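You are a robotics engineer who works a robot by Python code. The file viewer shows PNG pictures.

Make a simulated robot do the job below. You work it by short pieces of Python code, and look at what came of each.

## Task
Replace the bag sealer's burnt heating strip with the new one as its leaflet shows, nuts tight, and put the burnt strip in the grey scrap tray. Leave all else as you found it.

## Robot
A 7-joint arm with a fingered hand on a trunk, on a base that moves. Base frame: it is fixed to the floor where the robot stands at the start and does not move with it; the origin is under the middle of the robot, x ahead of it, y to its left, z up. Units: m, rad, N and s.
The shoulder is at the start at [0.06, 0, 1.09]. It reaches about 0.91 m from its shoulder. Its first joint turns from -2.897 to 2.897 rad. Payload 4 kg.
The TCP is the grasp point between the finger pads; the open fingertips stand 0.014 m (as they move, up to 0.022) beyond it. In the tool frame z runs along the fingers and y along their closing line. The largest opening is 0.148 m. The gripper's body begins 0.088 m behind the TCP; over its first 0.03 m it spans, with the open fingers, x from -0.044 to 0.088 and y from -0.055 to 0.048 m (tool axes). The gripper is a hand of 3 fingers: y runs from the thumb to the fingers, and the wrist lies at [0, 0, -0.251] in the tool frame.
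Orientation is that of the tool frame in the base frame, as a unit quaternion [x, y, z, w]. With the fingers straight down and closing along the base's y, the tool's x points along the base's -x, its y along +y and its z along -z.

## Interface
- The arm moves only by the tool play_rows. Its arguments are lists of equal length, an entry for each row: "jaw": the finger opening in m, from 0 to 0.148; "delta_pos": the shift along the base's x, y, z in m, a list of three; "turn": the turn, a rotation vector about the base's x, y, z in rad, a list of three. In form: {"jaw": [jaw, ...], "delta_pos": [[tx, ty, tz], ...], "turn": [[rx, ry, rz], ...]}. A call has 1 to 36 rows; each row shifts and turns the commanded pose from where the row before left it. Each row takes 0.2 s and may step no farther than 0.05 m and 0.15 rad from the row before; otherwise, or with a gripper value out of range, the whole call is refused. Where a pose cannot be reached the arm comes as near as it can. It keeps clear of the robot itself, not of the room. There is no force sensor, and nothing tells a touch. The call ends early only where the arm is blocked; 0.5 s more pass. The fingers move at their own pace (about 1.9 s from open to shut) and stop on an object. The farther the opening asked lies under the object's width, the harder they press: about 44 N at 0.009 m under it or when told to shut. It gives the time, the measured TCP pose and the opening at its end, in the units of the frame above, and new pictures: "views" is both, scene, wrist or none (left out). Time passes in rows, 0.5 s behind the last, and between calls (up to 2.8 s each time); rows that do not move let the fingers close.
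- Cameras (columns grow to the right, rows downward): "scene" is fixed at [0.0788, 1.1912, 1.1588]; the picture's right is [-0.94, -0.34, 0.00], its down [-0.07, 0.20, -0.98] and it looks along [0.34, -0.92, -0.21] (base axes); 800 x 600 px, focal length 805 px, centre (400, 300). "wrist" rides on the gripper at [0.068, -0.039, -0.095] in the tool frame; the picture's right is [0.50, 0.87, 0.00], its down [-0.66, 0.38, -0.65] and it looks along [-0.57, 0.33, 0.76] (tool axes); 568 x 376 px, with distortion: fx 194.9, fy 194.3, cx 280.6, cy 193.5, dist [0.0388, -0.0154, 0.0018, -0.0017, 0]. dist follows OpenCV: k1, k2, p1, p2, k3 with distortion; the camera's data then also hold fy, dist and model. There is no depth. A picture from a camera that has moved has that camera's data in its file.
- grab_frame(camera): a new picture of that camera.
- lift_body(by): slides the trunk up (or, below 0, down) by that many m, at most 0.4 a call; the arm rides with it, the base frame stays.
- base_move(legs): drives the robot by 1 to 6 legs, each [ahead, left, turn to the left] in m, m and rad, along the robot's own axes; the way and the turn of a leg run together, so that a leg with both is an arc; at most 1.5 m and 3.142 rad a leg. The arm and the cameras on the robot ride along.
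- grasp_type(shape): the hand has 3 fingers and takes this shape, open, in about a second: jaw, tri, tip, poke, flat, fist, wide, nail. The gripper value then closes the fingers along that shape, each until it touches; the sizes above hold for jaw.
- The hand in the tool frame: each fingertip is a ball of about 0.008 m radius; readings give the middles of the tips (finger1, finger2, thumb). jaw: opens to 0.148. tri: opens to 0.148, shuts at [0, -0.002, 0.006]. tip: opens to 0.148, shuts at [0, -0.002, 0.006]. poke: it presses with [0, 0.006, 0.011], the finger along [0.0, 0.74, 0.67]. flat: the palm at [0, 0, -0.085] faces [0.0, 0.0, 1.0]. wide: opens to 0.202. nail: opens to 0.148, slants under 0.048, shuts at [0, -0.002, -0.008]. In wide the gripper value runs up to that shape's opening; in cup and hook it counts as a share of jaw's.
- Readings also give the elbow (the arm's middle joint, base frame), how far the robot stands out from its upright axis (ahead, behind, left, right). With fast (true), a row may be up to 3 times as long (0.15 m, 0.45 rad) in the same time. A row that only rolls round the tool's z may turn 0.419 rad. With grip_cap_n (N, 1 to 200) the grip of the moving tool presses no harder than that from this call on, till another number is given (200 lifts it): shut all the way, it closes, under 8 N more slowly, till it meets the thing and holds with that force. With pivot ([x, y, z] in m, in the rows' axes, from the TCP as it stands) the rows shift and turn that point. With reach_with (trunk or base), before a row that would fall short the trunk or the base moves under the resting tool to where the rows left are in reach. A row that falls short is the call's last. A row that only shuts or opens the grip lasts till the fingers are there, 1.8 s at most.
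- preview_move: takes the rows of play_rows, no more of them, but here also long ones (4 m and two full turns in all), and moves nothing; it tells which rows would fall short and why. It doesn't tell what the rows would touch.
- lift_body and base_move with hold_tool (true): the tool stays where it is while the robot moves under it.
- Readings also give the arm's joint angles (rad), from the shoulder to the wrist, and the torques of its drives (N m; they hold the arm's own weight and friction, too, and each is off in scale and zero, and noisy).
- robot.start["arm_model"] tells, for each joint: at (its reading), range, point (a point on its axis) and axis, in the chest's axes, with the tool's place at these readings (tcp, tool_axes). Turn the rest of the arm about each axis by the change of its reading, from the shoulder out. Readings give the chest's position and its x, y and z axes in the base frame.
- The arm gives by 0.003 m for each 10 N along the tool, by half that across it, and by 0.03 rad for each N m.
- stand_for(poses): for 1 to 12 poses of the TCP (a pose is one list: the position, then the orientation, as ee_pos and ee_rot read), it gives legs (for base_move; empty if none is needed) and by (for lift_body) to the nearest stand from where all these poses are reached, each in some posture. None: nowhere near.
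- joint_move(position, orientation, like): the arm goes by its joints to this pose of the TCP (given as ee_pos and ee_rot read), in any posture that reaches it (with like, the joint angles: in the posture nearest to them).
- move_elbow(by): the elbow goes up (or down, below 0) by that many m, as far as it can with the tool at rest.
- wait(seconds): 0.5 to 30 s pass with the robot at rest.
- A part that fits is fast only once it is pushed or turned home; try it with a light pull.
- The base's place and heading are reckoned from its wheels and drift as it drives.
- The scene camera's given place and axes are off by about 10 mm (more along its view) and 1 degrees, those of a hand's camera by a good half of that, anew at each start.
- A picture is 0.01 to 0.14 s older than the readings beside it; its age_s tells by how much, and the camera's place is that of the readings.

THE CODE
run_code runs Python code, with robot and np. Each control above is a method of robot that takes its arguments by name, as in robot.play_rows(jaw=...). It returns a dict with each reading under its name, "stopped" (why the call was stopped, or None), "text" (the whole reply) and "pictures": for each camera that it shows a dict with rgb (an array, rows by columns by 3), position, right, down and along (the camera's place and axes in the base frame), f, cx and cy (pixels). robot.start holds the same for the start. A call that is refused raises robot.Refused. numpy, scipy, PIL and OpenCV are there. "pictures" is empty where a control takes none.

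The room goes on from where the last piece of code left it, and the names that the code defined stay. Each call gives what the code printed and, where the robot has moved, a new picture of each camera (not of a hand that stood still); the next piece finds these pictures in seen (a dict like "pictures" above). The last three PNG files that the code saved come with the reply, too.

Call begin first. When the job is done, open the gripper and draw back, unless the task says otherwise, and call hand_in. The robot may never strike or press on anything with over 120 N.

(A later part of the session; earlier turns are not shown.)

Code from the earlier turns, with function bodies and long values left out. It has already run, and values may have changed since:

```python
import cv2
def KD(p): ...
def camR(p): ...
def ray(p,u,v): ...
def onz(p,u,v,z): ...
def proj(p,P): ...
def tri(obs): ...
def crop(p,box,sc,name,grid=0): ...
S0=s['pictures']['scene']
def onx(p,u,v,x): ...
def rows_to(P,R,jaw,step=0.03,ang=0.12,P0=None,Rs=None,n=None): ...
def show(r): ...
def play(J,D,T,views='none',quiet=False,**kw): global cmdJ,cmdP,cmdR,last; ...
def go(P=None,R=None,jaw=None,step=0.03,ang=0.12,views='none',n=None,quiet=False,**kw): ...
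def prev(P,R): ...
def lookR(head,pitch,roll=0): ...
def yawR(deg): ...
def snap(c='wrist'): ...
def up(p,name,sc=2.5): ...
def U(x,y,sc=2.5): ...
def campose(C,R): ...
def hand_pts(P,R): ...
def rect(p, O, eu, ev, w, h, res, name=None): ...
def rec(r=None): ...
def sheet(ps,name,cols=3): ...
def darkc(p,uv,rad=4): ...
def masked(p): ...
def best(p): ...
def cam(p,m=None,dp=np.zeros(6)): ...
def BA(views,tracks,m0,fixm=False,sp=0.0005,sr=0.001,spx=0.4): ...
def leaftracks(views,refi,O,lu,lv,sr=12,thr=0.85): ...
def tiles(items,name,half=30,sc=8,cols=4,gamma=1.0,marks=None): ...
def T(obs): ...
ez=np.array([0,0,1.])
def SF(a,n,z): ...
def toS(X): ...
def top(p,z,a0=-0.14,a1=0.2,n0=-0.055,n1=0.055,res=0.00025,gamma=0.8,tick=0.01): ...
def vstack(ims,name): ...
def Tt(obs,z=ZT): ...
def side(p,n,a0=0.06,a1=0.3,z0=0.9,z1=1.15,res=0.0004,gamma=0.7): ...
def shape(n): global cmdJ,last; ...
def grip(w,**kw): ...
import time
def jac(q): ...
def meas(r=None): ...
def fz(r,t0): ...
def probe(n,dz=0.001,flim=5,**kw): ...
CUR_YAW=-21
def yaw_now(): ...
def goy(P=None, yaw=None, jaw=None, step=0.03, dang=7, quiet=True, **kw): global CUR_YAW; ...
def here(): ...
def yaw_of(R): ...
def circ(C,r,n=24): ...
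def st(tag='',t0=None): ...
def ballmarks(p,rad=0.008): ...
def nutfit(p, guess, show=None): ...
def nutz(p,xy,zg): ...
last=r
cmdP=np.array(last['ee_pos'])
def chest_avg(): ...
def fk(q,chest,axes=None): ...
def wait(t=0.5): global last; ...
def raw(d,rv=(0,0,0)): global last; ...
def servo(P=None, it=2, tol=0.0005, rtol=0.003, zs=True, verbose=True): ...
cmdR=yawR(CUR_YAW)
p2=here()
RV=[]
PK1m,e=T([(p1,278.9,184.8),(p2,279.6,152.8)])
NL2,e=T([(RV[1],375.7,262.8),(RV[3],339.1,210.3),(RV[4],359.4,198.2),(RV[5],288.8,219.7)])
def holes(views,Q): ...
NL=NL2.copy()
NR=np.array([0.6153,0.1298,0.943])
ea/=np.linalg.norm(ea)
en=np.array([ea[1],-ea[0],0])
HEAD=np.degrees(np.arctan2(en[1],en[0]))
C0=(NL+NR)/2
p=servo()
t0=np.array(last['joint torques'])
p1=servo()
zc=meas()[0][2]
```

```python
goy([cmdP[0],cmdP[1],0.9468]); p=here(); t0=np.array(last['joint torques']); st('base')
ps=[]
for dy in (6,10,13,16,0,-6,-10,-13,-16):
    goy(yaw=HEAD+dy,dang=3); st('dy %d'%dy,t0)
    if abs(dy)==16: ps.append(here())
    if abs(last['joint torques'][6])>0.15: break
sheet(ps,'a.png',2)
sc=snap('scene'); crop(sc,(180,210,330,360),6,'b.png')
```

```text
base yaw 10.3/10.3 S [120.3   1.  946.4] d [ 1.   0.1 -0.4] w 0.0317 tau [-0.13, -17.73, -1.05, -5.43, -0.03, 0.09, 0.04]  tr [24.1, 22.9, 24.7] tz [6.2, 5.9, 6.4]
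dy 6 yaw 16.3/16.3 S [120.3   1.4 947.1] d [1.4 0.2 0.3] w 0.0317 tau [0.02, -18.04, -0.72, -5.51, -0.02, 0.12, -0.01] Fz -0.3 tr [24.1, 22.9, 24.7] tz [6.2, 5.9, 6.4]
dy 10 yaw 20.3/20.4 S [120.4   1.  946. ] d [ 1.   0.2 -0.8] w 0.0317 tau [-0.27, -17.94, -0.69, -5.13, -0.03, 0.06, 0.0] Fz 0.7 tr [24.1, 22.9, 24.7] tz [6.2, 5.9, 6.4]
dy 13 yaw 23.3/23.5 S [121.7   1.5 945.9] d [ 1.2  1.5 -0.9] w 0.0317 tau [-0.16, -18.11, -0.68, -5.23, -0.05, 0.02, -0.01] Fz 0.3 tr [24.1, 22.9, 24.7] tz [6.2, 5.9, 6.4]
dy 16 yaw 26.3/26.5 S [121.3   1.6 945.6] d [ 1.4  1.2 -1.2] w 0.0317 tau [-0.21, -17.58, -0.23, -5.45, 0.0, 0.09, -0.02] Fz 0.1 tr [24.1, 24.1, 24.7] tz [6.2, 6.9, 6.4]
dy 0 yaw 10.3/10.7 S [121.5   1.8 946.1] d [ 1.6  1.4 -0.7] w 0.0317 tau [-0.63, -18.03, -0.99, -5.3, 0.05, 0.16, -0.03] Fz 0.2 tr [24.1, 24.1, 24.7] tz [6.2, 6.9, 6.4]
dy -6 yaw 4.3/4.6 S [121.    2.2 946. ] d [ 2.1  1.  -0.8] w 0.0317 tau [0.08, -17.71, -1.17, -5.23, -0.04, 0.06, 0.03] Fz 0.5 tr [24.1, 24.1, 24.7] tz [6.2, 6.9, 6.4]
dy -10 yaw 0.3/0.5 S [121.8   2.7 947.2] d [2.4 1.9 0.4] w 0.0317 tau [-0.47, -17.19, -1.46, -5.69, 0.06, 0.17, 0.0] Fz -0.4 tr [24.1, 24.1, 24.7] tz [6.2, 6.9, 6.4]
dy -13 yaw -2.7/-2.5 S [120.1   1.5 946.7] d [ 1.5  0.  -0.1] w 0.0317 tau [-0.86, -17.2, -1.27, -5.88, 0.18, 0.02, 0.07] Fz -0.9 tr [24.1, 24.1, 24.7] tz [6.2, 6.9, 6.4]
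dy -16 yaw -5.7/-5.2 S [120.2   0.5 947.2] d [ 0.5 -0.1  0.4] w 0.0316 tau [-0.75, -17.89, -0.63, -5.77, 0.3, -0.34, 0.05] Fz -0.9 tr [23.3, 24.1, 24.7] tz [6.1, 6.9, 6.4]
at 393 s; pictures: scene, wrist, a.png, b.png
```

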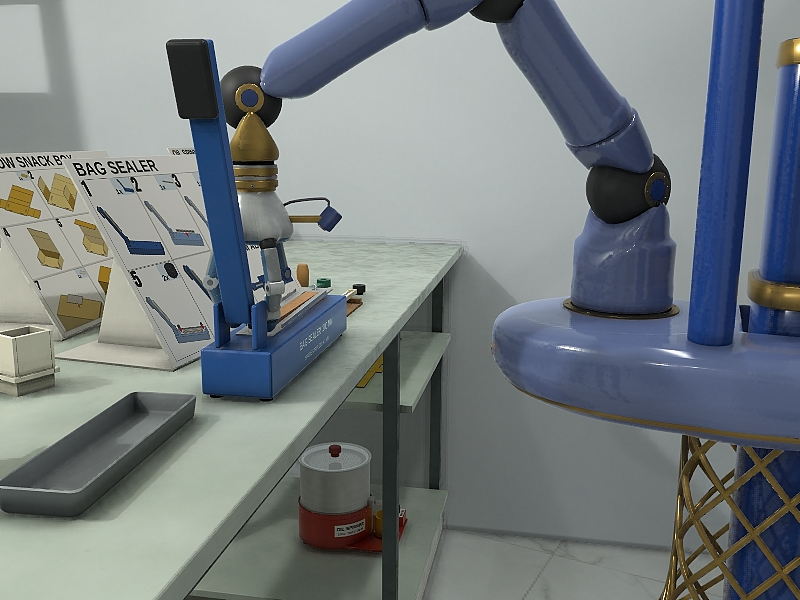

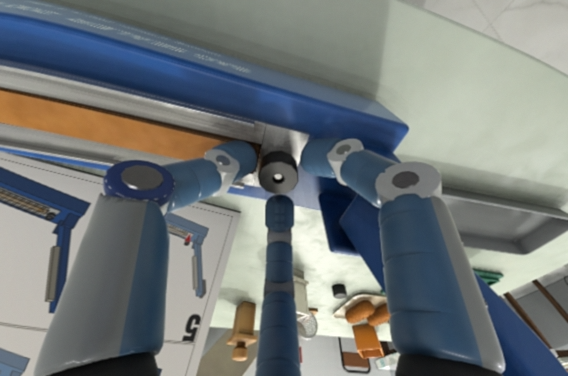

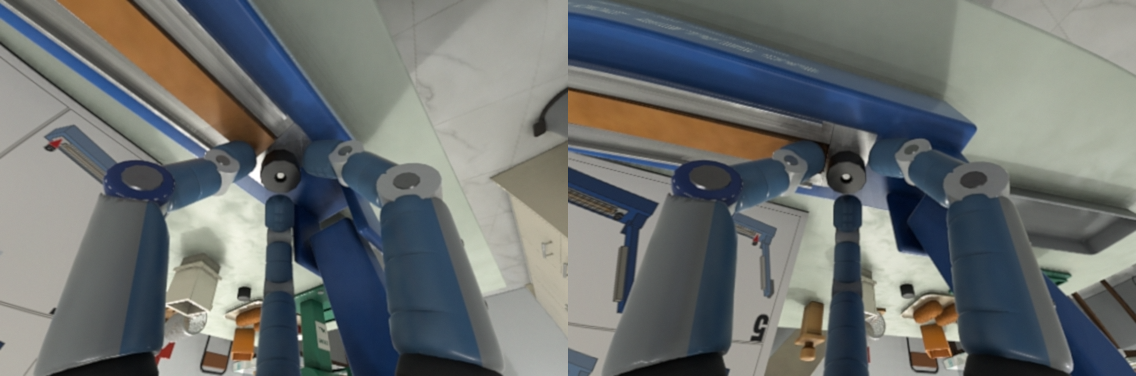

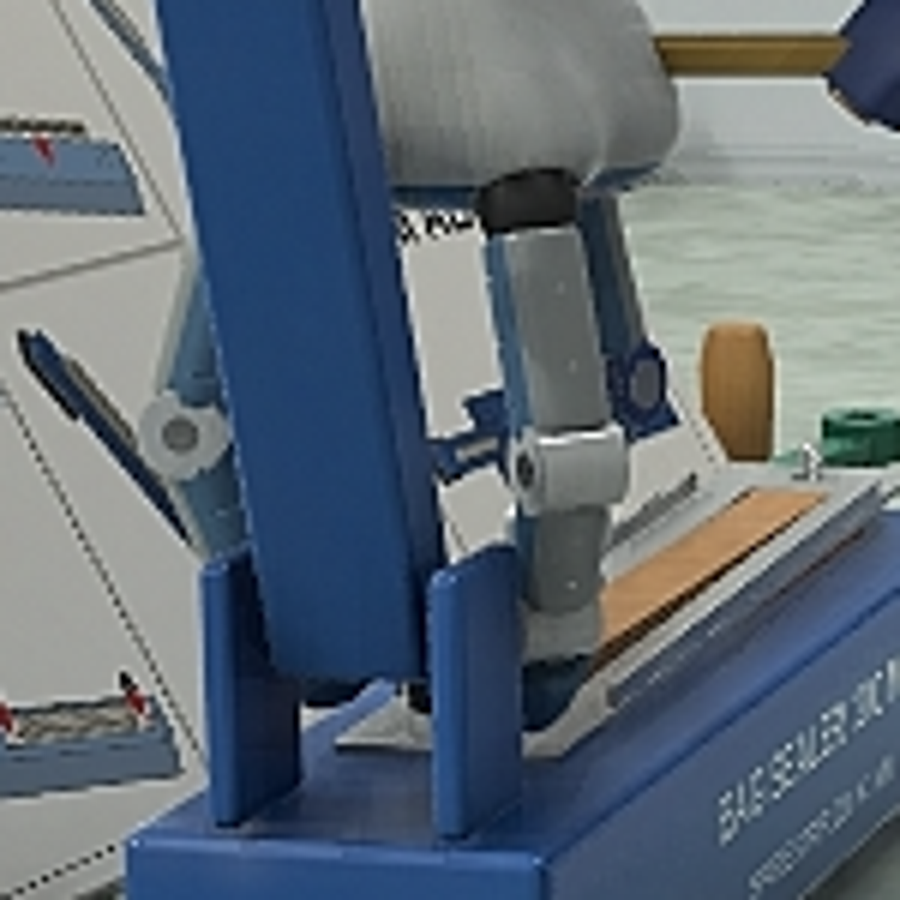

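```python
def nut_off(p,xy,ztop):
    c=cam(p); u,v=nutfit(p,[xy[0],xy[1],ztop]); X=onz(c,u,v,ztop)
    ax=p['bP']+p['bR'].apply([0,0,0.006]); return (X-ax)[:2],X
def centre(xy,ztop,zt,tol=0.0006):
    p=here(); o,X=nut_off(p,xy,ztop); o2=(np.array(xy[:2])-p['bP'][:2])
    o=0.7*o+0.3*o2 if np.linalg.norm(o-o2)<0.003 else o2
    dz=zt-p['bP'][2]; rv=(cmdR*p['bR'].inv()).as_rotvec()
    d=np.r_[o if np.linalg.norm(o)>tol else [0,0], dz if abs(dz)>0.0007 else 0]
    if np.any(d!=0) or np.linalg.norm(rv)>0.007: raw(d,rv if np.linalg.norm(rv)>0.007 else (0,0,0))
    return p,o,dz
def jawrow(w,**kw): return play([w],[[0,0,0]],[[0,0,0]],quiet=True,**kw)
goy(yaw=HEAD-11,dang=3); jawrow(0.029)
TURNED_L=0; ps=[]
for k in range(3):
    p,o,dz=centre(NL,0.9423,0.9466); print('off',np.round(o*1e3,1),round(dz*1e3,1)); ps.append(p)
    wait(.5); t0=np.array(last['joint torques'])
    jawrow(0.0,grip_cap_n=30); st('grip',t0); ps.append(here())
    for j in range(2): goy(yaw=CUR_YAW+12,dang=4); st('turn',t0)
    ps.append(here()); TURNED_L+=24
    jawrow(0.029); st('open',t0); goy(yaw=HEAD-11,dang=8); st('back',t0)
ps.append(here())
tiles([(p,280,175) for p in ps],'a.png',half=32,sc=6,cols=3,gamma=0.5)
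```

```text
off [-1.4 -1.6] 0.3
grip yaw -0.7/-0.4 S [119.4  -0.1 946.1] d [ 0.  -1.  -0.7] w 0.0244 tau [0.88, -19.53, -2.53, -6.29, -0.55, 0.04, -0.02] Fz -3.6 tr [16.5, 15.0, 17.3] tz [3.4, 4.2, 3.5]
turn yaw 11.3/11.5 S [120.2  -0.4 945.7] d [-0.4 -0.2 -1.1] w 0.0249 tau [1.28, -20.25, -2.27, -6.16, -0.64, 0.02, -0.01] Fz -3.5 tr [16.5, 15.0, 17.3] tz [3.4, 4.2, 3.5]
turn yaw 23.3/23.4 S [120.3  -0.4 945.7] d [-0.4 -0.2 -1.1] w 0.025 tau [1.74, -20.35, -2.34, -6.49, -0.81, 0.0, -0.03] Fz -4.4 tr [16.5, 15.0, 17.3] tz [3.4, 4.2, 3.5]
open yaw 23.3/23.5 S [119.3   0.1 946.7] d [ 0.3 -1.  -0.1] w 0.0273 tau [1.08, -17.24, -1.54, -5.32, -0.39, -0.03, -0.01] Fz 0.2 tr [20.3, 18.9, 18.6] tz [5.3, 5.0, 4.4]
back yaw -0.7/-0.6 S [117.7   0.4 946.9] d [ 0.8 -2.6  0.1] w 0.0284 tau [0.27, -17.84, -1.72, -5.66, -0.31, 0.03, -0.01] Fz -1.0 tr [19.2, 17.8, 17.8] tz [4.9, 4.6, 3.9]
off [-0.   1.1] -0.5
grip yaw -0.7/-0.4 S [118.4   0.5 946.1] d [ 0.9 -1.8 -0.7] w 0.0261 tau [-0.01, -17.71, -1.5, -5.44, -0.11, 0.29, 0.05] Fz 0.3 tr [18.6, 16.3, 16.0] tz [3.8, 4.1, 3.8]
turn yaw 11.3/11.4 S [118.6   0.5 945.9] d [ 0.8 -1.7 -0.9] w 0.0258 tau [-0.4, -17.25, -0.92, -5.54, -0.06, 0.1, -0.01] Fz 0.3 tr [18.1, 15.2, 16.0] tz [4.7, 4.2, 3.4]
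turn yaw 23.3/23.5 S [119.2   0.9 946.1] d [ 1.1 -1.  -0.7] w 0.0258 tau [-0.2, -17.31, -0.06, -5.47, 0.03, -0.03, -0.04] Fz 0.5 tr [18.1, 15.6, 16.0] tz [4.7, 4.2, 3.4]
open yaw 23.3/23.4 S [118.9   1.  944.7] d [ 1.2 -1.2 -2.1] w 0.0284 tau [-0.35, -16.19, -0.53, -4.88, 0.02, -0.03, -0.02] Fz 2.6 tr [19.6, 18.1, 18.2] tz [5.6, 4.8, 3.7]
back yaw -0.7/-0.7 S [119.3   1.  945.1] d [ 1.2 -0.9 -1.7] w 0.0294 tau [-0.71, -17.85, -0.54, -5.97, 0.2, -0.34, 0.02] Fz -1.1 tr [20.2, 17.8, 19.2] tz [4.9, 3.9, 3.8]
off [-0.8 -0.4] 0.4
grip yaw -0.7/-0.6 S [120.3   0.4 945.9] d [ 0.4  0.  -0.9] w 0.0277 tau [-0.1, -18.13, -1.38, -5.12, -0.12, 0.37, 0.01] Fz 0.3 tr [17.4, 15.4, 17.0] tz [4.6, 4.1, 3.2]
turn yaw 11.3/11.6 S [119.9  -0.2 945.2] d [-0.2 -0.5 -1.6] w 0.028 tau [1.24, -17.82, -2.05, -5.55, -0.66, 0.36, -0.09] Fz -0.7 tr [17.4, 15.3, 18.6] tz [4.6, 4.0, 3.9]
turn yaw 23.3/23.5 S [119.9  -0.8 945. ] d [-0.8 -0.6 -1.8] w 0.0277 tau [1.27, -18.48, -1.61, -4.42, -0.59, 0.69, -0.01] Fz 1.9 tr [16.4, 14.8, 17.0] tz [4.0, 2.6, 3.2]
open yaw 23.3/23.5 S [119.4  -1.  945.7] d [-0.8 -1.2 -1.1] w 0.0293 tau [0.23, -17.24, -1.29, -4.62, -0.25, 0.54, 0.06] Fz 2.0 tr [19.0, 18.6, 19.0] tz [4.0, 4.2, 3.2]
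back yaw -0.7/-0.4 S [121.2  -1.3 945.4] d [-1.5  0.6 -1.4] w 0.0289 tau [0.33, -17.2, -1.79, -5.01, -0.18, 0.49, 0.05] Fz 1.0 tr [17.8, 17.7, 19.0] tz [4.2, 4.3, 3.2]
at 418 s; pictures: scene, wrist, a.png
```

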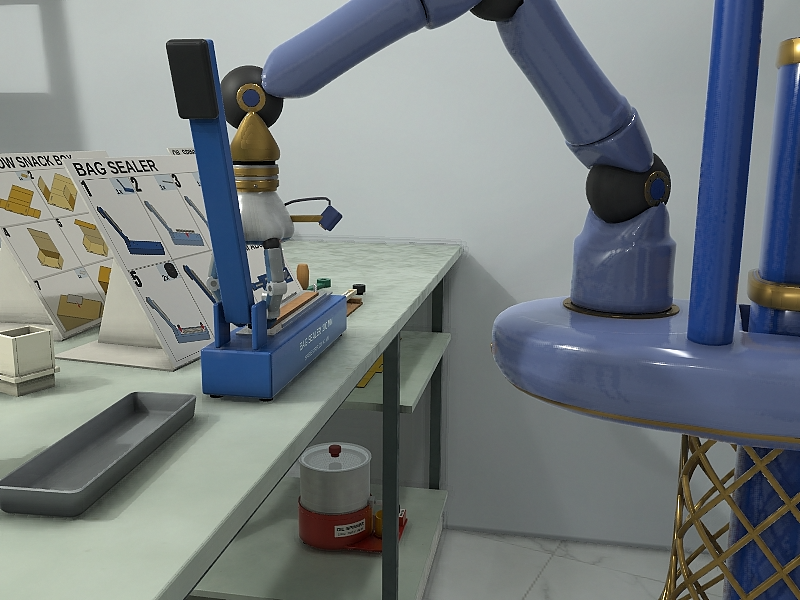

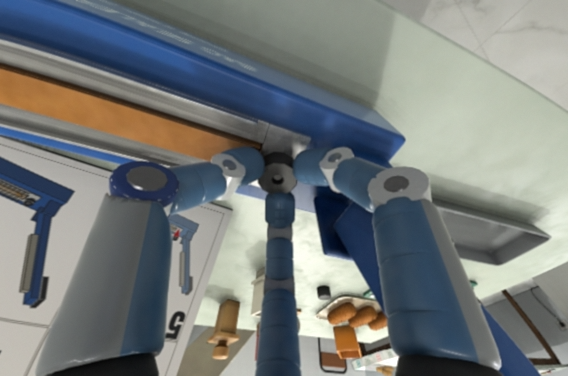

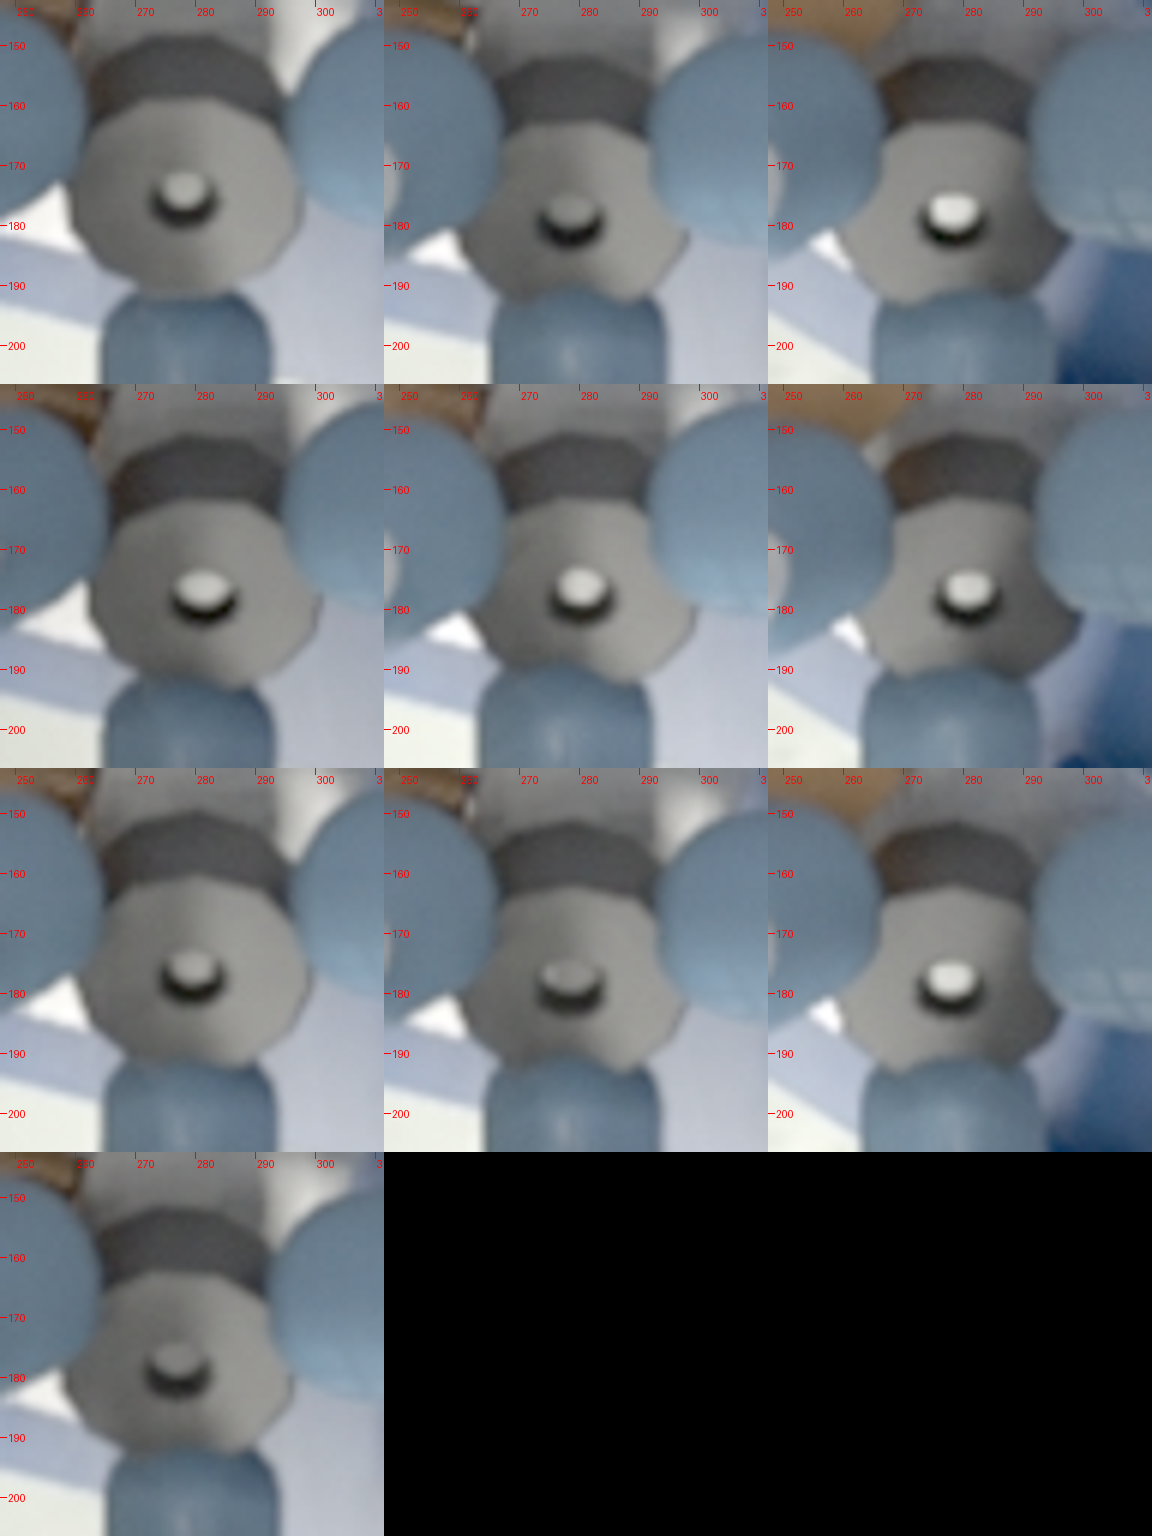

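```python
goy(yaw=HEAD,dang=4); jawrow(0.04); jawrow(0.035); st('open'); goy(yaw=HEAD-11,dang=4)
TURNED_L=24; ps=[]
for k in range(3):
    p,o,dz=centre(NL,0.9423,0.9466); print('off',np.round(o*1e3,1),round(dz*1e3,1)); ps.append(p)
    wait(.5); t0=np.array(last['joint torques']); st('ready')
    jawrow(0.0,grip_cap_n=20); st('grip',t0); ps.append(here())
    goy(yaw=CUR_YAW+23,dang=5); st('turn',t0)
    ps.append(here()); TURNED_L+=23
    jawrow(0.035); st('open',t0); goy(yaw=HEAD-11,dang=8); st('back',t0)
ps.append(here())
tiles([(p,280,175) for p in ps],'a.png',half=32,sc=6,cols=3,gamma=0.5)
```

```text
open yaw 10.3/10.6 S [120.   -1.3 947.5] d [-1.2 -0.6  0.7] w 0.0358 tau [-0.32, -17.57, -0.97, -5.41, -0.02, 0.09, 0.01]  tr [23.3, 23.3, 23.8] tz [4.5, 4.0, 4.8]
off [1.  0.4] 0.3
ready yaw -0.7/-0.6 S [119.9   0.9 946.4] d [ 1.  -0.3 -0.4] w 0.0357 tau [-0.29, -17.78, -1.14, -5.46, -0.01, 0.09, 0.01]  tr [25.3, 25.4, 26.4] tz [5.1, 6.0, 6.1]
grip yaw -0.7/-0.6 S [119.    0.5 945.3] d [ 0.7 -1.2 -1.5] w 0.02 tau [-1.75, -19.91, -0.3, -7.43, 0.46, -0.13, 0.02] Fz -6.1 tr [17.1, 14.8, 16.6] tz [5.4, 5.6, 6.5]
turn yaw 22.3/22.2 S [119.3   0.8 946. ] d [ 1.  -0.9 -0.8] w 0.0201 tau [-0.12, -19.57, -1.03, -6.37, 0.01, -0.03, 0.03] Fz -3.2 tr [17.1, 16.2, 16.6] tz [5.4, 4.9, 6.5]
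open yaw 22.3/22.2 S [120.4   0.6 946.7] d [ 0.6  0.1 -0.1] w 0.0348 tau [-0.29, -17.56, -0.73, -5.47, -0.01, 0.1, 0.01] Fz 0.1 tr [25.2, 25.1, 24.9] tz [5.2, 6.2, 6.2]
back yaw -0.7/-0.7 S [120.2   0.4 945.9] d [ 0.4 -0.1 -0.9] w 0.0348 tau [-0.39, -17.11, -1.35, -5.61, 0.01, 0.16, 0.02] Fz -0.1 tr [25.2, 25.1, 24.9] tz [5.2, 6.2, 6.2]
off [-0.6 -0.3] 0.4
ready yaw -0.7/-0.7 S [119.8  -0.2 946.4] d [-0.1 -0.6 -0.4] w 0.0348 tau [-0.18, -17.48, -1.28, -5.5, -0.01, 0.09, 0.02]  tr [25.2, 25.1, 24.9] tz [5.2, 6.2, 6.2]
grip yaw -0.7/-0.7 S [118.6  -0.3 945.2] d [-0.  -1.8 -1.6] w 0.0204 tau [-0.99, -17.94, -0.5, -6.04, 0.33, 0.09, 0.05] Fz -1.6 tr [18.7, 15.4, 16.5] tz [5.3, 5.2, 5.2]
turn yaw 22.3/22.4 S [120.    0.3 946.1] d [ 0.3 -0.4 -0.7] w 0.0203 tau [-1.49, -18.32, 0.26, -5.84, 0.27, 0.18, -0.03] Fz -1.2 tr [17.8, 15.9, 16.8] tz [5.0, 5.2, 5.4]
open yaw 22.3/22.5 S [119.9   0.8 946.6] d [ 0.9 -0.3 -0.2] w 0.0357 tau [-0.13, -17.45, -0.69, -5.5, -0.02, 0.08, 0.04] Fz 0.0 tr [25.5, 25.4, 25.9] tz [6.0, 5.8, 5.7]
back yaw -0.7/-0.7 S [119.3   0.7 945.3] d [ 0.9 -1.  -1.5] w 0.0361 tau [-0.03, -17.1, -0.9, -5.46, -0.07, 0.11, -0.02] Fz 0.3 tr [25.5, 25.4, 25.4] tz [6.0, 5.8, 5.6]
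off [-0.1  0.3] 1.4
ready yaw -0.7/-0.5 S [119.1   0.3 946.5] d [ 0.5 -1.2 -0.3] w 0.0361 tau [-0.18, -17.38, -1.06, -5.52, -0.01, 0.09, 0.01]  tr [25.5, 25.4, 25.4] tz [6.0, 5.8, 5.6]
grip yaw -0.7/-0.5 S [120.4   0.2 946.1] d [ 0.2  0.1 -0.7] w 0.0212 tau [0.23, -17.87, -1.63, -5.45, -0.17, 0.12, 0.0] Fz -0.1 tr [17.8, 15.7, 16.9] tz [4.9, 4.8, 5.0]
turn yaw 22.3/22.4 S [120.5  -0.1 946.1] d [-0.1  0.1 -0.7] w 0.0211 tau [1.37, -19.1, -1.7, -5.71, -0.42, -0.03, -0.06] Fz -1.4 tr [17.5, 15.7, 16.9] tz [5.7, 4.8, 5.0]
open yaw 22.3/22.4 S [119.7   0.3 947.8] d [ 0.4 -0.6  1. ] w 0.0362 tau [-0.35, -17.64, -0.76, -5.42, -0.01, 0.08, 0.01] Fz 0.1 tr [26.1, 25.3, 25.8] tz [6.4, 6.0, 5.8]
back yaw -0.7/-0.7 S [119.5   0.5 947.7] d [ 0.7 -0.7  0.9] w 0.0362 tau [-0.11, -17.11, -0.94, -5.68, 0.04, 0.01, 0.03] Fz -0.3 tr [26.1, 25.3, 25.8] tz [6.4, 6.0, 5.8]
at 448 s; pictures: scene, wrist, a.png
```

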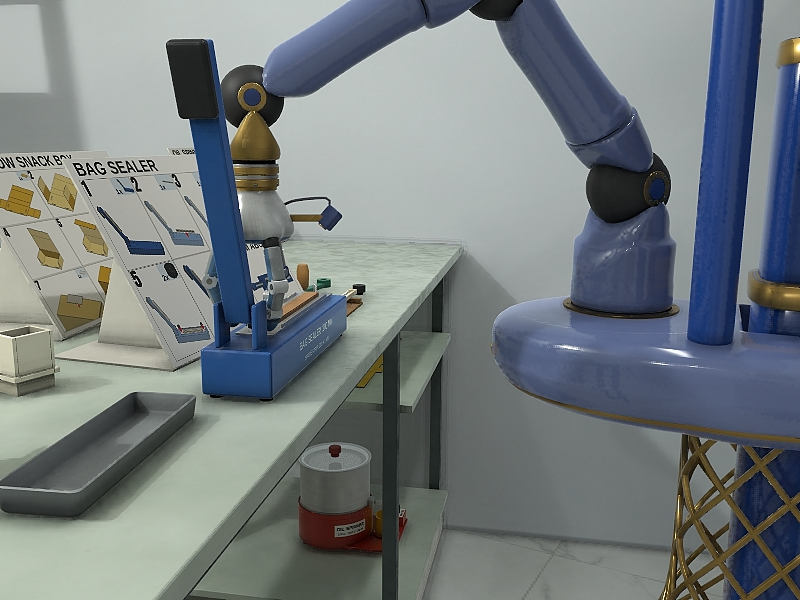

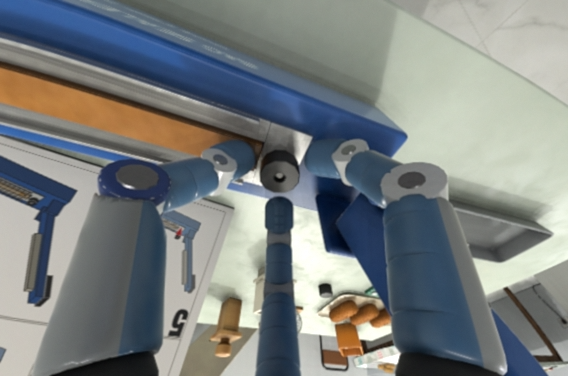

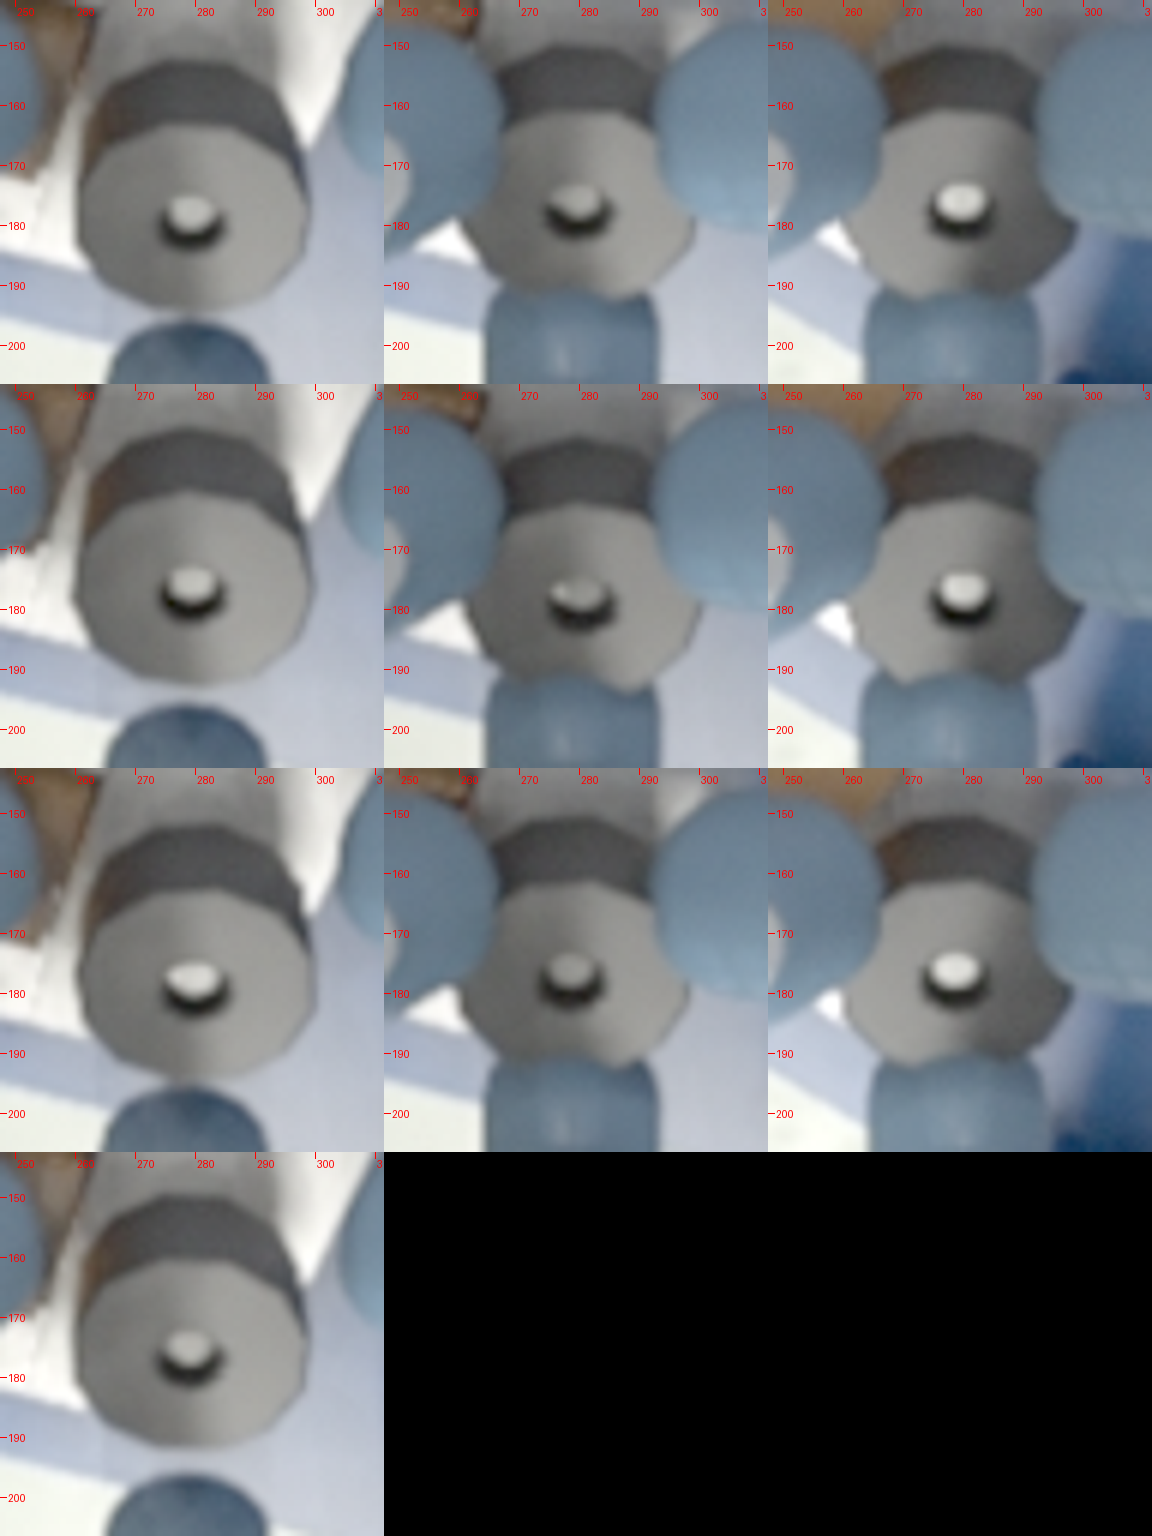

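```python
def rowsz(spec,**kw):
    # spec: list of (jaw, dz, dyaw_deg)
    global CUR_YAW
    r=play([a for a,_,_ in spec],[[0,0,b] for _,b,_ in spec],[[0,0,float(np.radians(c))] for _,_,c in spec],quiet=True,**kw); CUR_YAW+=sum(c for _,_,c in spec); return r
def unscrewL(n,pull_from=600):
    global TURNED_L
    ps=[]
    for k in range(n):
        zt=0.9423+min(TURNED_L/360,3)*0.001
        p,o,dz=centre(NL,zt,0.9466+0.5*(zt-0.9423)); ps.append(p); t0=np.array(last['joint torques'])
        jawrow(0.0,grip_cap_n=20); rowsz([(0,0,5.75)]*4); TURNED_L+=23
        tau=last['joint torques']; msg='%d off %s dz %.1f nutz %.1f w %.4f t5,6,7 %s'%(TURNED_L,np.round(o*1e3,1),dz*1e3,nutz(p,NL,zt)[0]*1e3,last['grip_width'],tau[4:])
        if TURNED_L>=pull_from and k%3==2:
            z0=meas()[0][2]; rowsz([(0,0.001,0)]*4); z1=meas()[0][2]; F=fz(last,t0); msg+=' PULL rise %.1f F %.1f tr %s'%((z1-z0)*1e3,F,[round(float(np.hypot(t[0],t[1]))*1e3,1) for t in last['fingertips']])
            if F>-3.5: print(msg); return ps,True
            rowsz([(0,-0.002,0)]*2)
        print(msg)
        jawrow(0.035); rowsz([(0.035,0,-23/3)]*3)
    return ps,False
tt=time.time(); ps,fr=unscrewL(13); print(time.time()-tt)
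tiles([(p,280,175) for p in ps],'a.png',half=26,sc=6,cols=5,gamma=0.5)
```

```text
116 off [-0.2 -0.4] dz -0.7 nutz 942.5 w 0.0202 t5,6,7 [0.0, 0.48, -0.03]
139 off [ 0.2 -0.1] dz 1.4 nutz 940.6 w 0.0203 t5,6,7 [-0.67, -0.35, -0.02]
162 off [0.9 0.1] dz -0.9 nutz 941.7 w 0.0189 t5,6,7 [0.09, 0.64, -0.01]
185 off [-0.7 -0.8] dz 0.0 nutz 941.5 w 0.0199 t5,6,7 [-0.43, -0.02, 0.03]
208 off [-0.7  0.3] dz 1.1 nutz 941.4 w 0.0200 t5,6,7 [-0.29, 0.85, -0.01]
231 off [-0.3  0.6] dz -1.5 nutz 941.6 w 0.0175 t5,6,7 [0.48, -0.37, -0.04]
254 off [ 1.  -0.5] dz 0.1 nutz 943.2 w 0.0219 t5,6,7 [0.24, -0.24, 0.0]
277 off [0.6 0.4] dz 0.2 nutz 942.4 w 0.0195 t5,6,7 [0.01, -0.39, 0.02]
300 off [-0.8  0.3] dz -0.0 nutz 941.5 w 0.0206 t5,6,7 [-0.09, 0.15, 0.02]
323 off [0.3 0.2] dz 0.4 nutz 941.6 w 0.0204 t5,6,7 [-0.19, -0.32, 0.02]
346 off [-0.3 -0.7] dz 0.3 nutz 941.9 w 0.0199 t5,6,7 [-0.03, 0.67, 0.03]
369 off [0.4 0.1] dz 0.8 nutz 941.4 w 0.0192 t5,6,7 [0.28, -0.19, 0.02]
392 off [0.9 0.5] dz 0.9 nutz 941.4 w 0.0206 t5,6,7 [0.05, -0.23, 0.0]
86.53245615959167
at 527 s; pictures: scene, wrist, a.png
```

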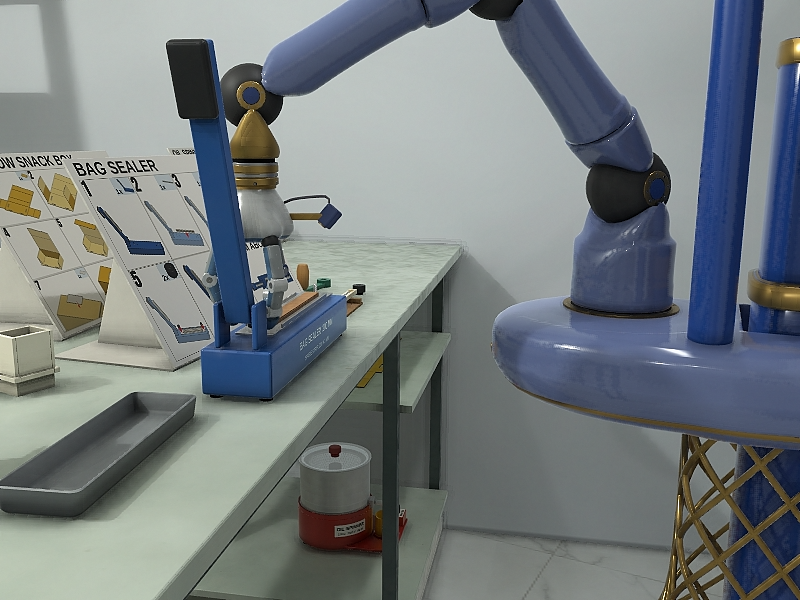

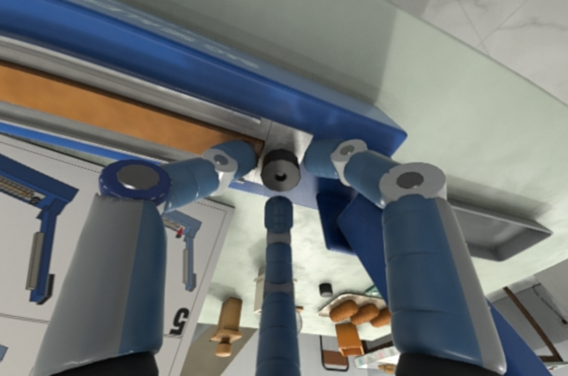

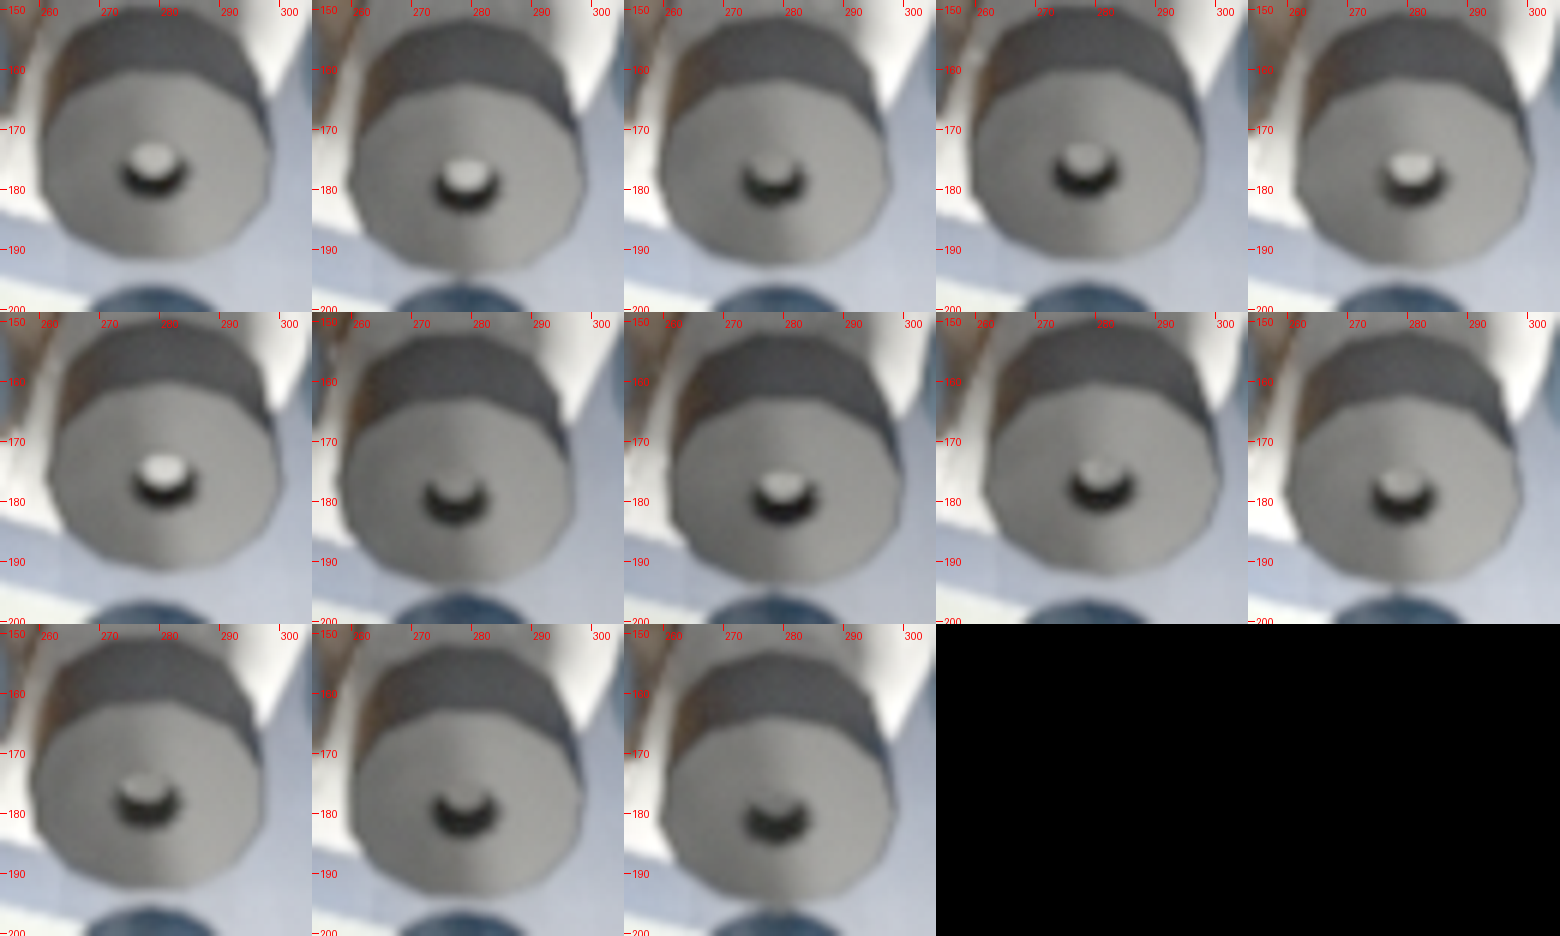

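```python
def sealer_shift():
    a=cv2.cvtColor(S0['rgb'],cv2.COLOR_RGB2GRAY); b=cv2.cvtColor(snap('scene')['rgb'],cv2.COLOR_RGB2GRAY); out=[]
    for (x0,y0,x1,y1) in [(196,345,280,405),(160,34,200,120),(325,305,352,345)]:
        c=cv2.matchTemplate(b[y0-8:y1+8,x0-8:x1+8],a[y0:y1,x0:x1],cv2.TM_CCOEFF_NORMED); j,i=np.unravel_index(c.argmax(),c.shape)
        if 0<i<16 and 0<j<16:
            dx=(c[j,i-1]-c[j,i+1])/(2*(c[j,i-1]-2*c[j,i]+c[j,i+1])); dy=(c[j-1,i]-c[j+1,i])/(2*(c[j-1,i]-2*c[j,i]+c[j+1,i]))
        else: dx=dy=0
        out.append((round(float(i-8+dx),2),round(float(j-8+dy),2),round(float(c.max()),2)))
    return out
print(sealer_shift())
tt=time.time(); ps,fr=unscrewL(18); print(fr,time.time()-tt); print(sealer_shift())
tiles([(p,280,175) for p in ps],'a.png',half=26,sc=5,cols=6,gamma=0.5)
```

```text
[(0.06, -0.0, 0.99), (0.12, -0.09, 1.0), (-0.03, -0.03, 0.99)]
415 off [-1.  -0.3] dz -1.3 nutz 941.8 w 0.0216 t5,6,7 [0.04, -0.04, 0.0]
438 off [ 0.3 -0.1] dz 0.3 nutz 942.7 w 0.0206 t5,6,7 [0.04, -0.12, -0.03]
461 off [1.2 0.3] dz 0.2 nutz 942.6 w 0.0205 t5,6,7 [-0.51, -0.68, 0.05]
484 off [-1.3 -0.3] dz -0.4 nutz 943.1 w 0.0202 t5,6,7 [0.17, 0.76, 0.01]
507 off [ 0.5 -0.6] dz -0.5 nutz 942.6 w 0.0210 t5,6,7 [-0.65, -0.01, 0.02]
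530 off [0.2 0.3] dz -0.7 nutz 944.0 w 0.0191 t5,6,7 [0.17, 0.58, -0.04]
553 off [1.2 0.4] dz 0.8 nutz 942.3 w 0.0196 t5,6,7 [-0.04, -0.7, -0.01]
576 off [-0.7  0.6] dz -0.9 nutz 942.9 w 0.0199 t5,6,7 [-0.11, -0.12, -0.02]
599 off [0.2 0.2] dz 0.9 nutz 943.2 w 0.0215 t5,6,7 [-0.02, -0.27, -0.03]
622 off [-0.3 -0.2] dz 1.1 nutz 943.4 w 0.0206 t5,6,7 [-0.03, -0.1, -0.01]
645 off [-1.  -0.4] dz -1.0 nutz 943.7 w 0.0186 t5,6,7 [0.01, -0.65, -0.01]
668 off [0.7 0.3] dz -1.8 nutz 943.8 w 0.0182 t5,6,7 [0.43, -0.09, 0.01] PULL rise 1.5 F -10.0 tr [17.5, 15.2, 15.8]
691 off [-0.1 -0.2] dz 1.8 nutz 943.3 w 0.0179 t5,6,7 [-0.02, -0.87, -0.05]
714 off [-0.  -0.5] dz -0.5 nutz 942.4 w 0.0198 t5,6,7 [-0.18, -0.17, 0.01]
737 off [ 0.2 -0.1] dz 0.2 nutz 943.1 w 0.0201 t5,6,7 [0.01, -0.32, 0.01] PULL rise 0.5 F -11.7 tr [16.5, 15.8, 17.4]
760 off [-0.  -0.3] dz -0.7 nutz 943.8 w 0.0218 t5,6,7 [-0.48, 0.07, 0.04]
783 off [0.1 0.6] dz -0.1 nutz 944.0 w 0.0189 t5,6,7 [0.16, -0.33, 0.01]
806 off [ 0.  -1.5] dz 0.3 nutz 943.0 w 0.0193 t5,6,7 [0.02, -0.08, 0.02] PULL rise 1.1 F -11.9 tr [17.9, 16.8, 15.8]
False 133.5725781917572
[(0.05, 0.0, 0.99), (0.11, -0.08, 1.0), (-0.03, -0.03, 0.99)]
at 638 s; pictures: scene, wrist, a.png
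```

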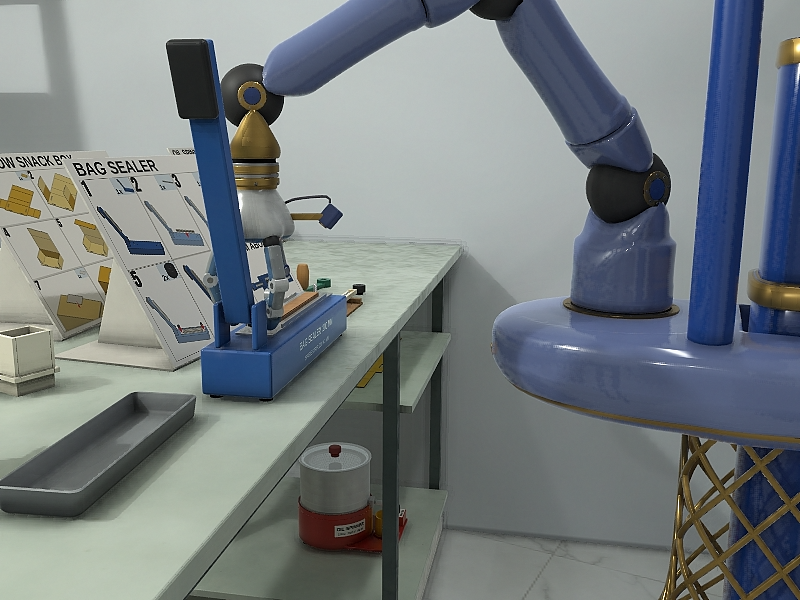

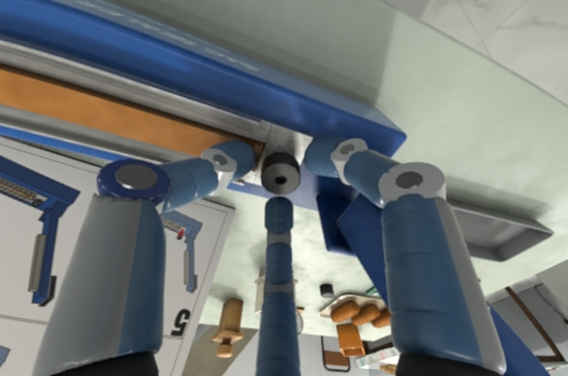

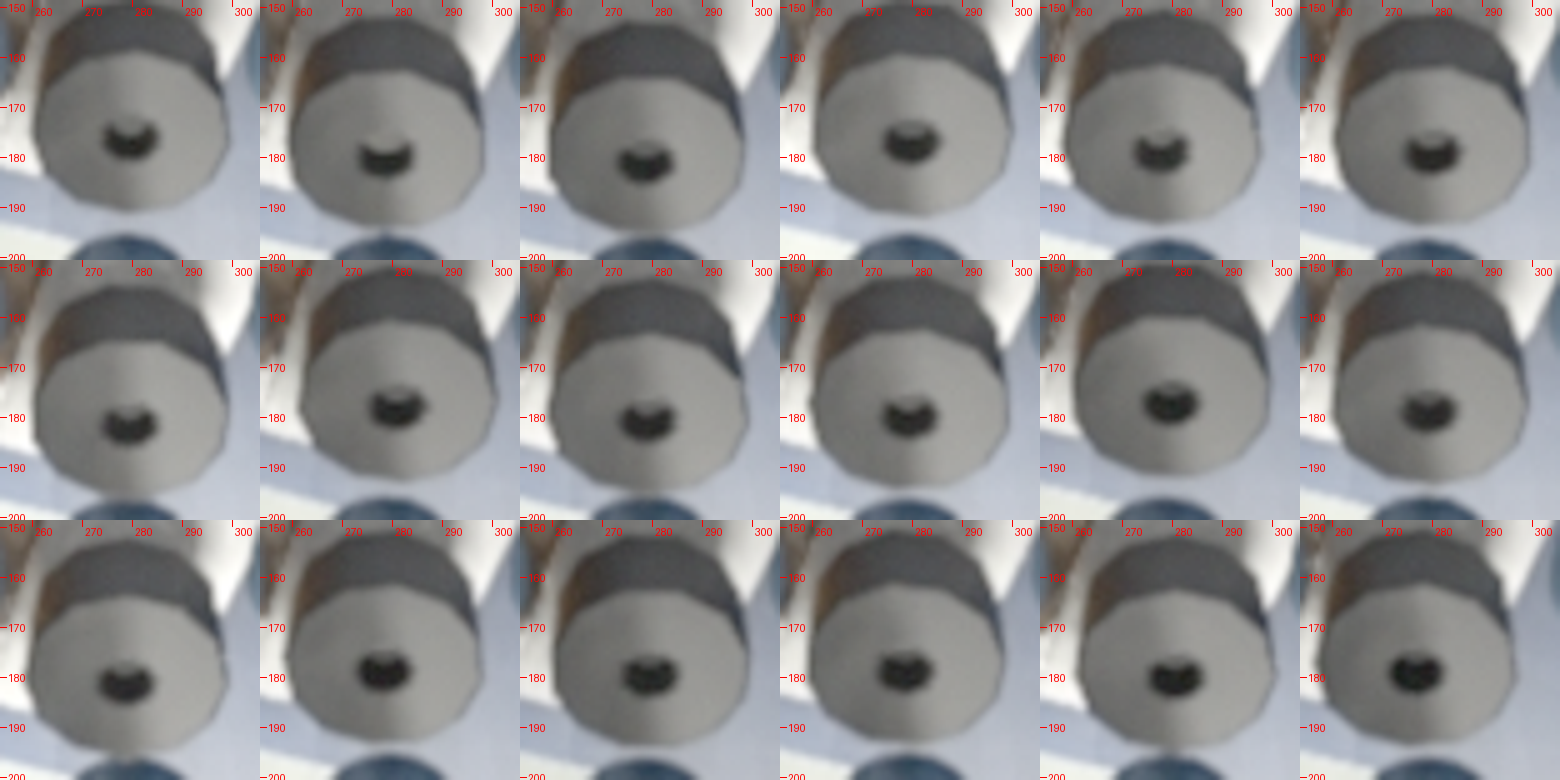

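```python
tt=time.time(); ps,fr=unscrewL(21); print(fr,time.time()-tt); print(sealer_shift())
tiles([(p,280,175) for p in ps],'a.png',half=26,sc=5,cols=6,gamma=0.5)
```

```text
829 off [0.2 0.1] dz -0.3 nutz 943.9 w 0.0218 t5,6,7 [-0.42, -0.13, 0.01]
852 off [-0.8  0.1] dz -0.3 nutz 943.5 w 0.0180 t5,6,7 [0.13, 0.04, 0.03]
875 off [ 0.  -0.1] dz 0.4 nutz 943.8 w 0.0187 t5,6,7 [-0.11, -0.07, -0.02] PULL rise 0.3 F -11.1 tr [16.8, 16.9, 15.8]
898 off [0.1 0.7] dz -0.6 nutz 943.8 w 0.0188 t5,6,7 [0.1, 0.66, -0.01]
921 off [0.2 0.1] dz 0.1 nutz 943.5 w 0.0197 t5,6,7 [0.03, -0.67, -0.01]
944 off [ 0.2 -0.6] dz 1.1 nutz 944.4 w 0.0194 t5,6,7 [0.26, 0.55, 0.06] PULL rise 0.9 F -7.9 tr [17.5, 16.7, 16.2]
967 off [-0.2  0.7] dz 0.5 nutz 942.7 w 0.0194 t5,6,7 [0.27, -1.06, 0.02]
990 off [0.4 0. ] dz -1.0 nutz 943.6 w 0.0201 t5,6,7 [0.01, 0.08, 0.0]
1013 off [ 0.6 -0.4] dz -0.0 nutz 944.6 w 0.0217 t5,6,7 [-0.84, 0.22, 0.0] PULL rise 0.2 F -5.0 tr [16.7, 15.8, 17.8]
1036 off [ 0.1 -0.4] dz 1.4 nutz 943.6 w 0.0174 t5,6,7 [-0.17, -0.13, -0.01]
1059 off [ 0.3 -0.4] dz -1.2 nutz 944.9 w 0.0204 t5,6,7 [-0.52, -0.12, -0.04]
1082 off [1.1 0.3] dz -0.6 nutz 944.0 w 0.0197 t5,6,7 [0.0, -0.07, -0.05] PULL rise 1.0 F -9.2 tr [17.3, 15.6, 16.4]
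1105 off [-0.4  0.6] dz -0.1 nutz 944.7 w 0.0185 t5,6,7 [0.21, -0.11, -0.01]
1128 off [-0.9 -1. ] dz 0.5 nutz 944.8 w 0.0193 t5,6,7 [0.28, 0.62, -0.02]
1151 off [0.4 0.2] dz 0.5 nutz 943.9 w 0.0183 t5,6,7 [-0.08, -0.73, -0.01] PULL rise 0.2 F -11.9 tr [17.1, 16.9, 15.6]
1174 off [0.1 0.9] dz 0.4 nutz 945.1 w 0.0198 t5,6,7 [0.28, 0.65, -0.01]
1197 off [0.4 0.4] dz 0.0 nutz 945.0 w 0.0222 t5,6,7 [-0.06, -0.37, 0.0]
1220 off [-0.7 -0.5] dz 0.6 nutz 945.2 w 0.0191 t5,6,7 [-0.41, 0.1, 0.0] PULL rise 1.0 F -7.9 tr [17.0, 17.1, 17.0]
1243 off [1.5 0.8] dz 0.2 nutz 944.8 w 0.0222 t5,6,7 [-0.02, -0.26, 0.03]
1266 off [ 0.7 -0.8] dz -0.8 nutz 945.4 w 0.0185 t5,6,7 [-0.58, 0.17, -0.02]
1289 off [-0.6  0.7] dz 1.0 nutz 944.8 w 0.0209 t5,6,7 [-0.26, 0.26, -0.01] PULL rise 0.8 F -10.8 tr [18.1, 14.9, 16.6]
False 167.99647617340088
[(0.05, 0.0, 0.99), (0.1, -0.08, 1.0), (-0.03, -0.03, 0.99)]
at 774 s; pictures: scene, wrist, a.png
```

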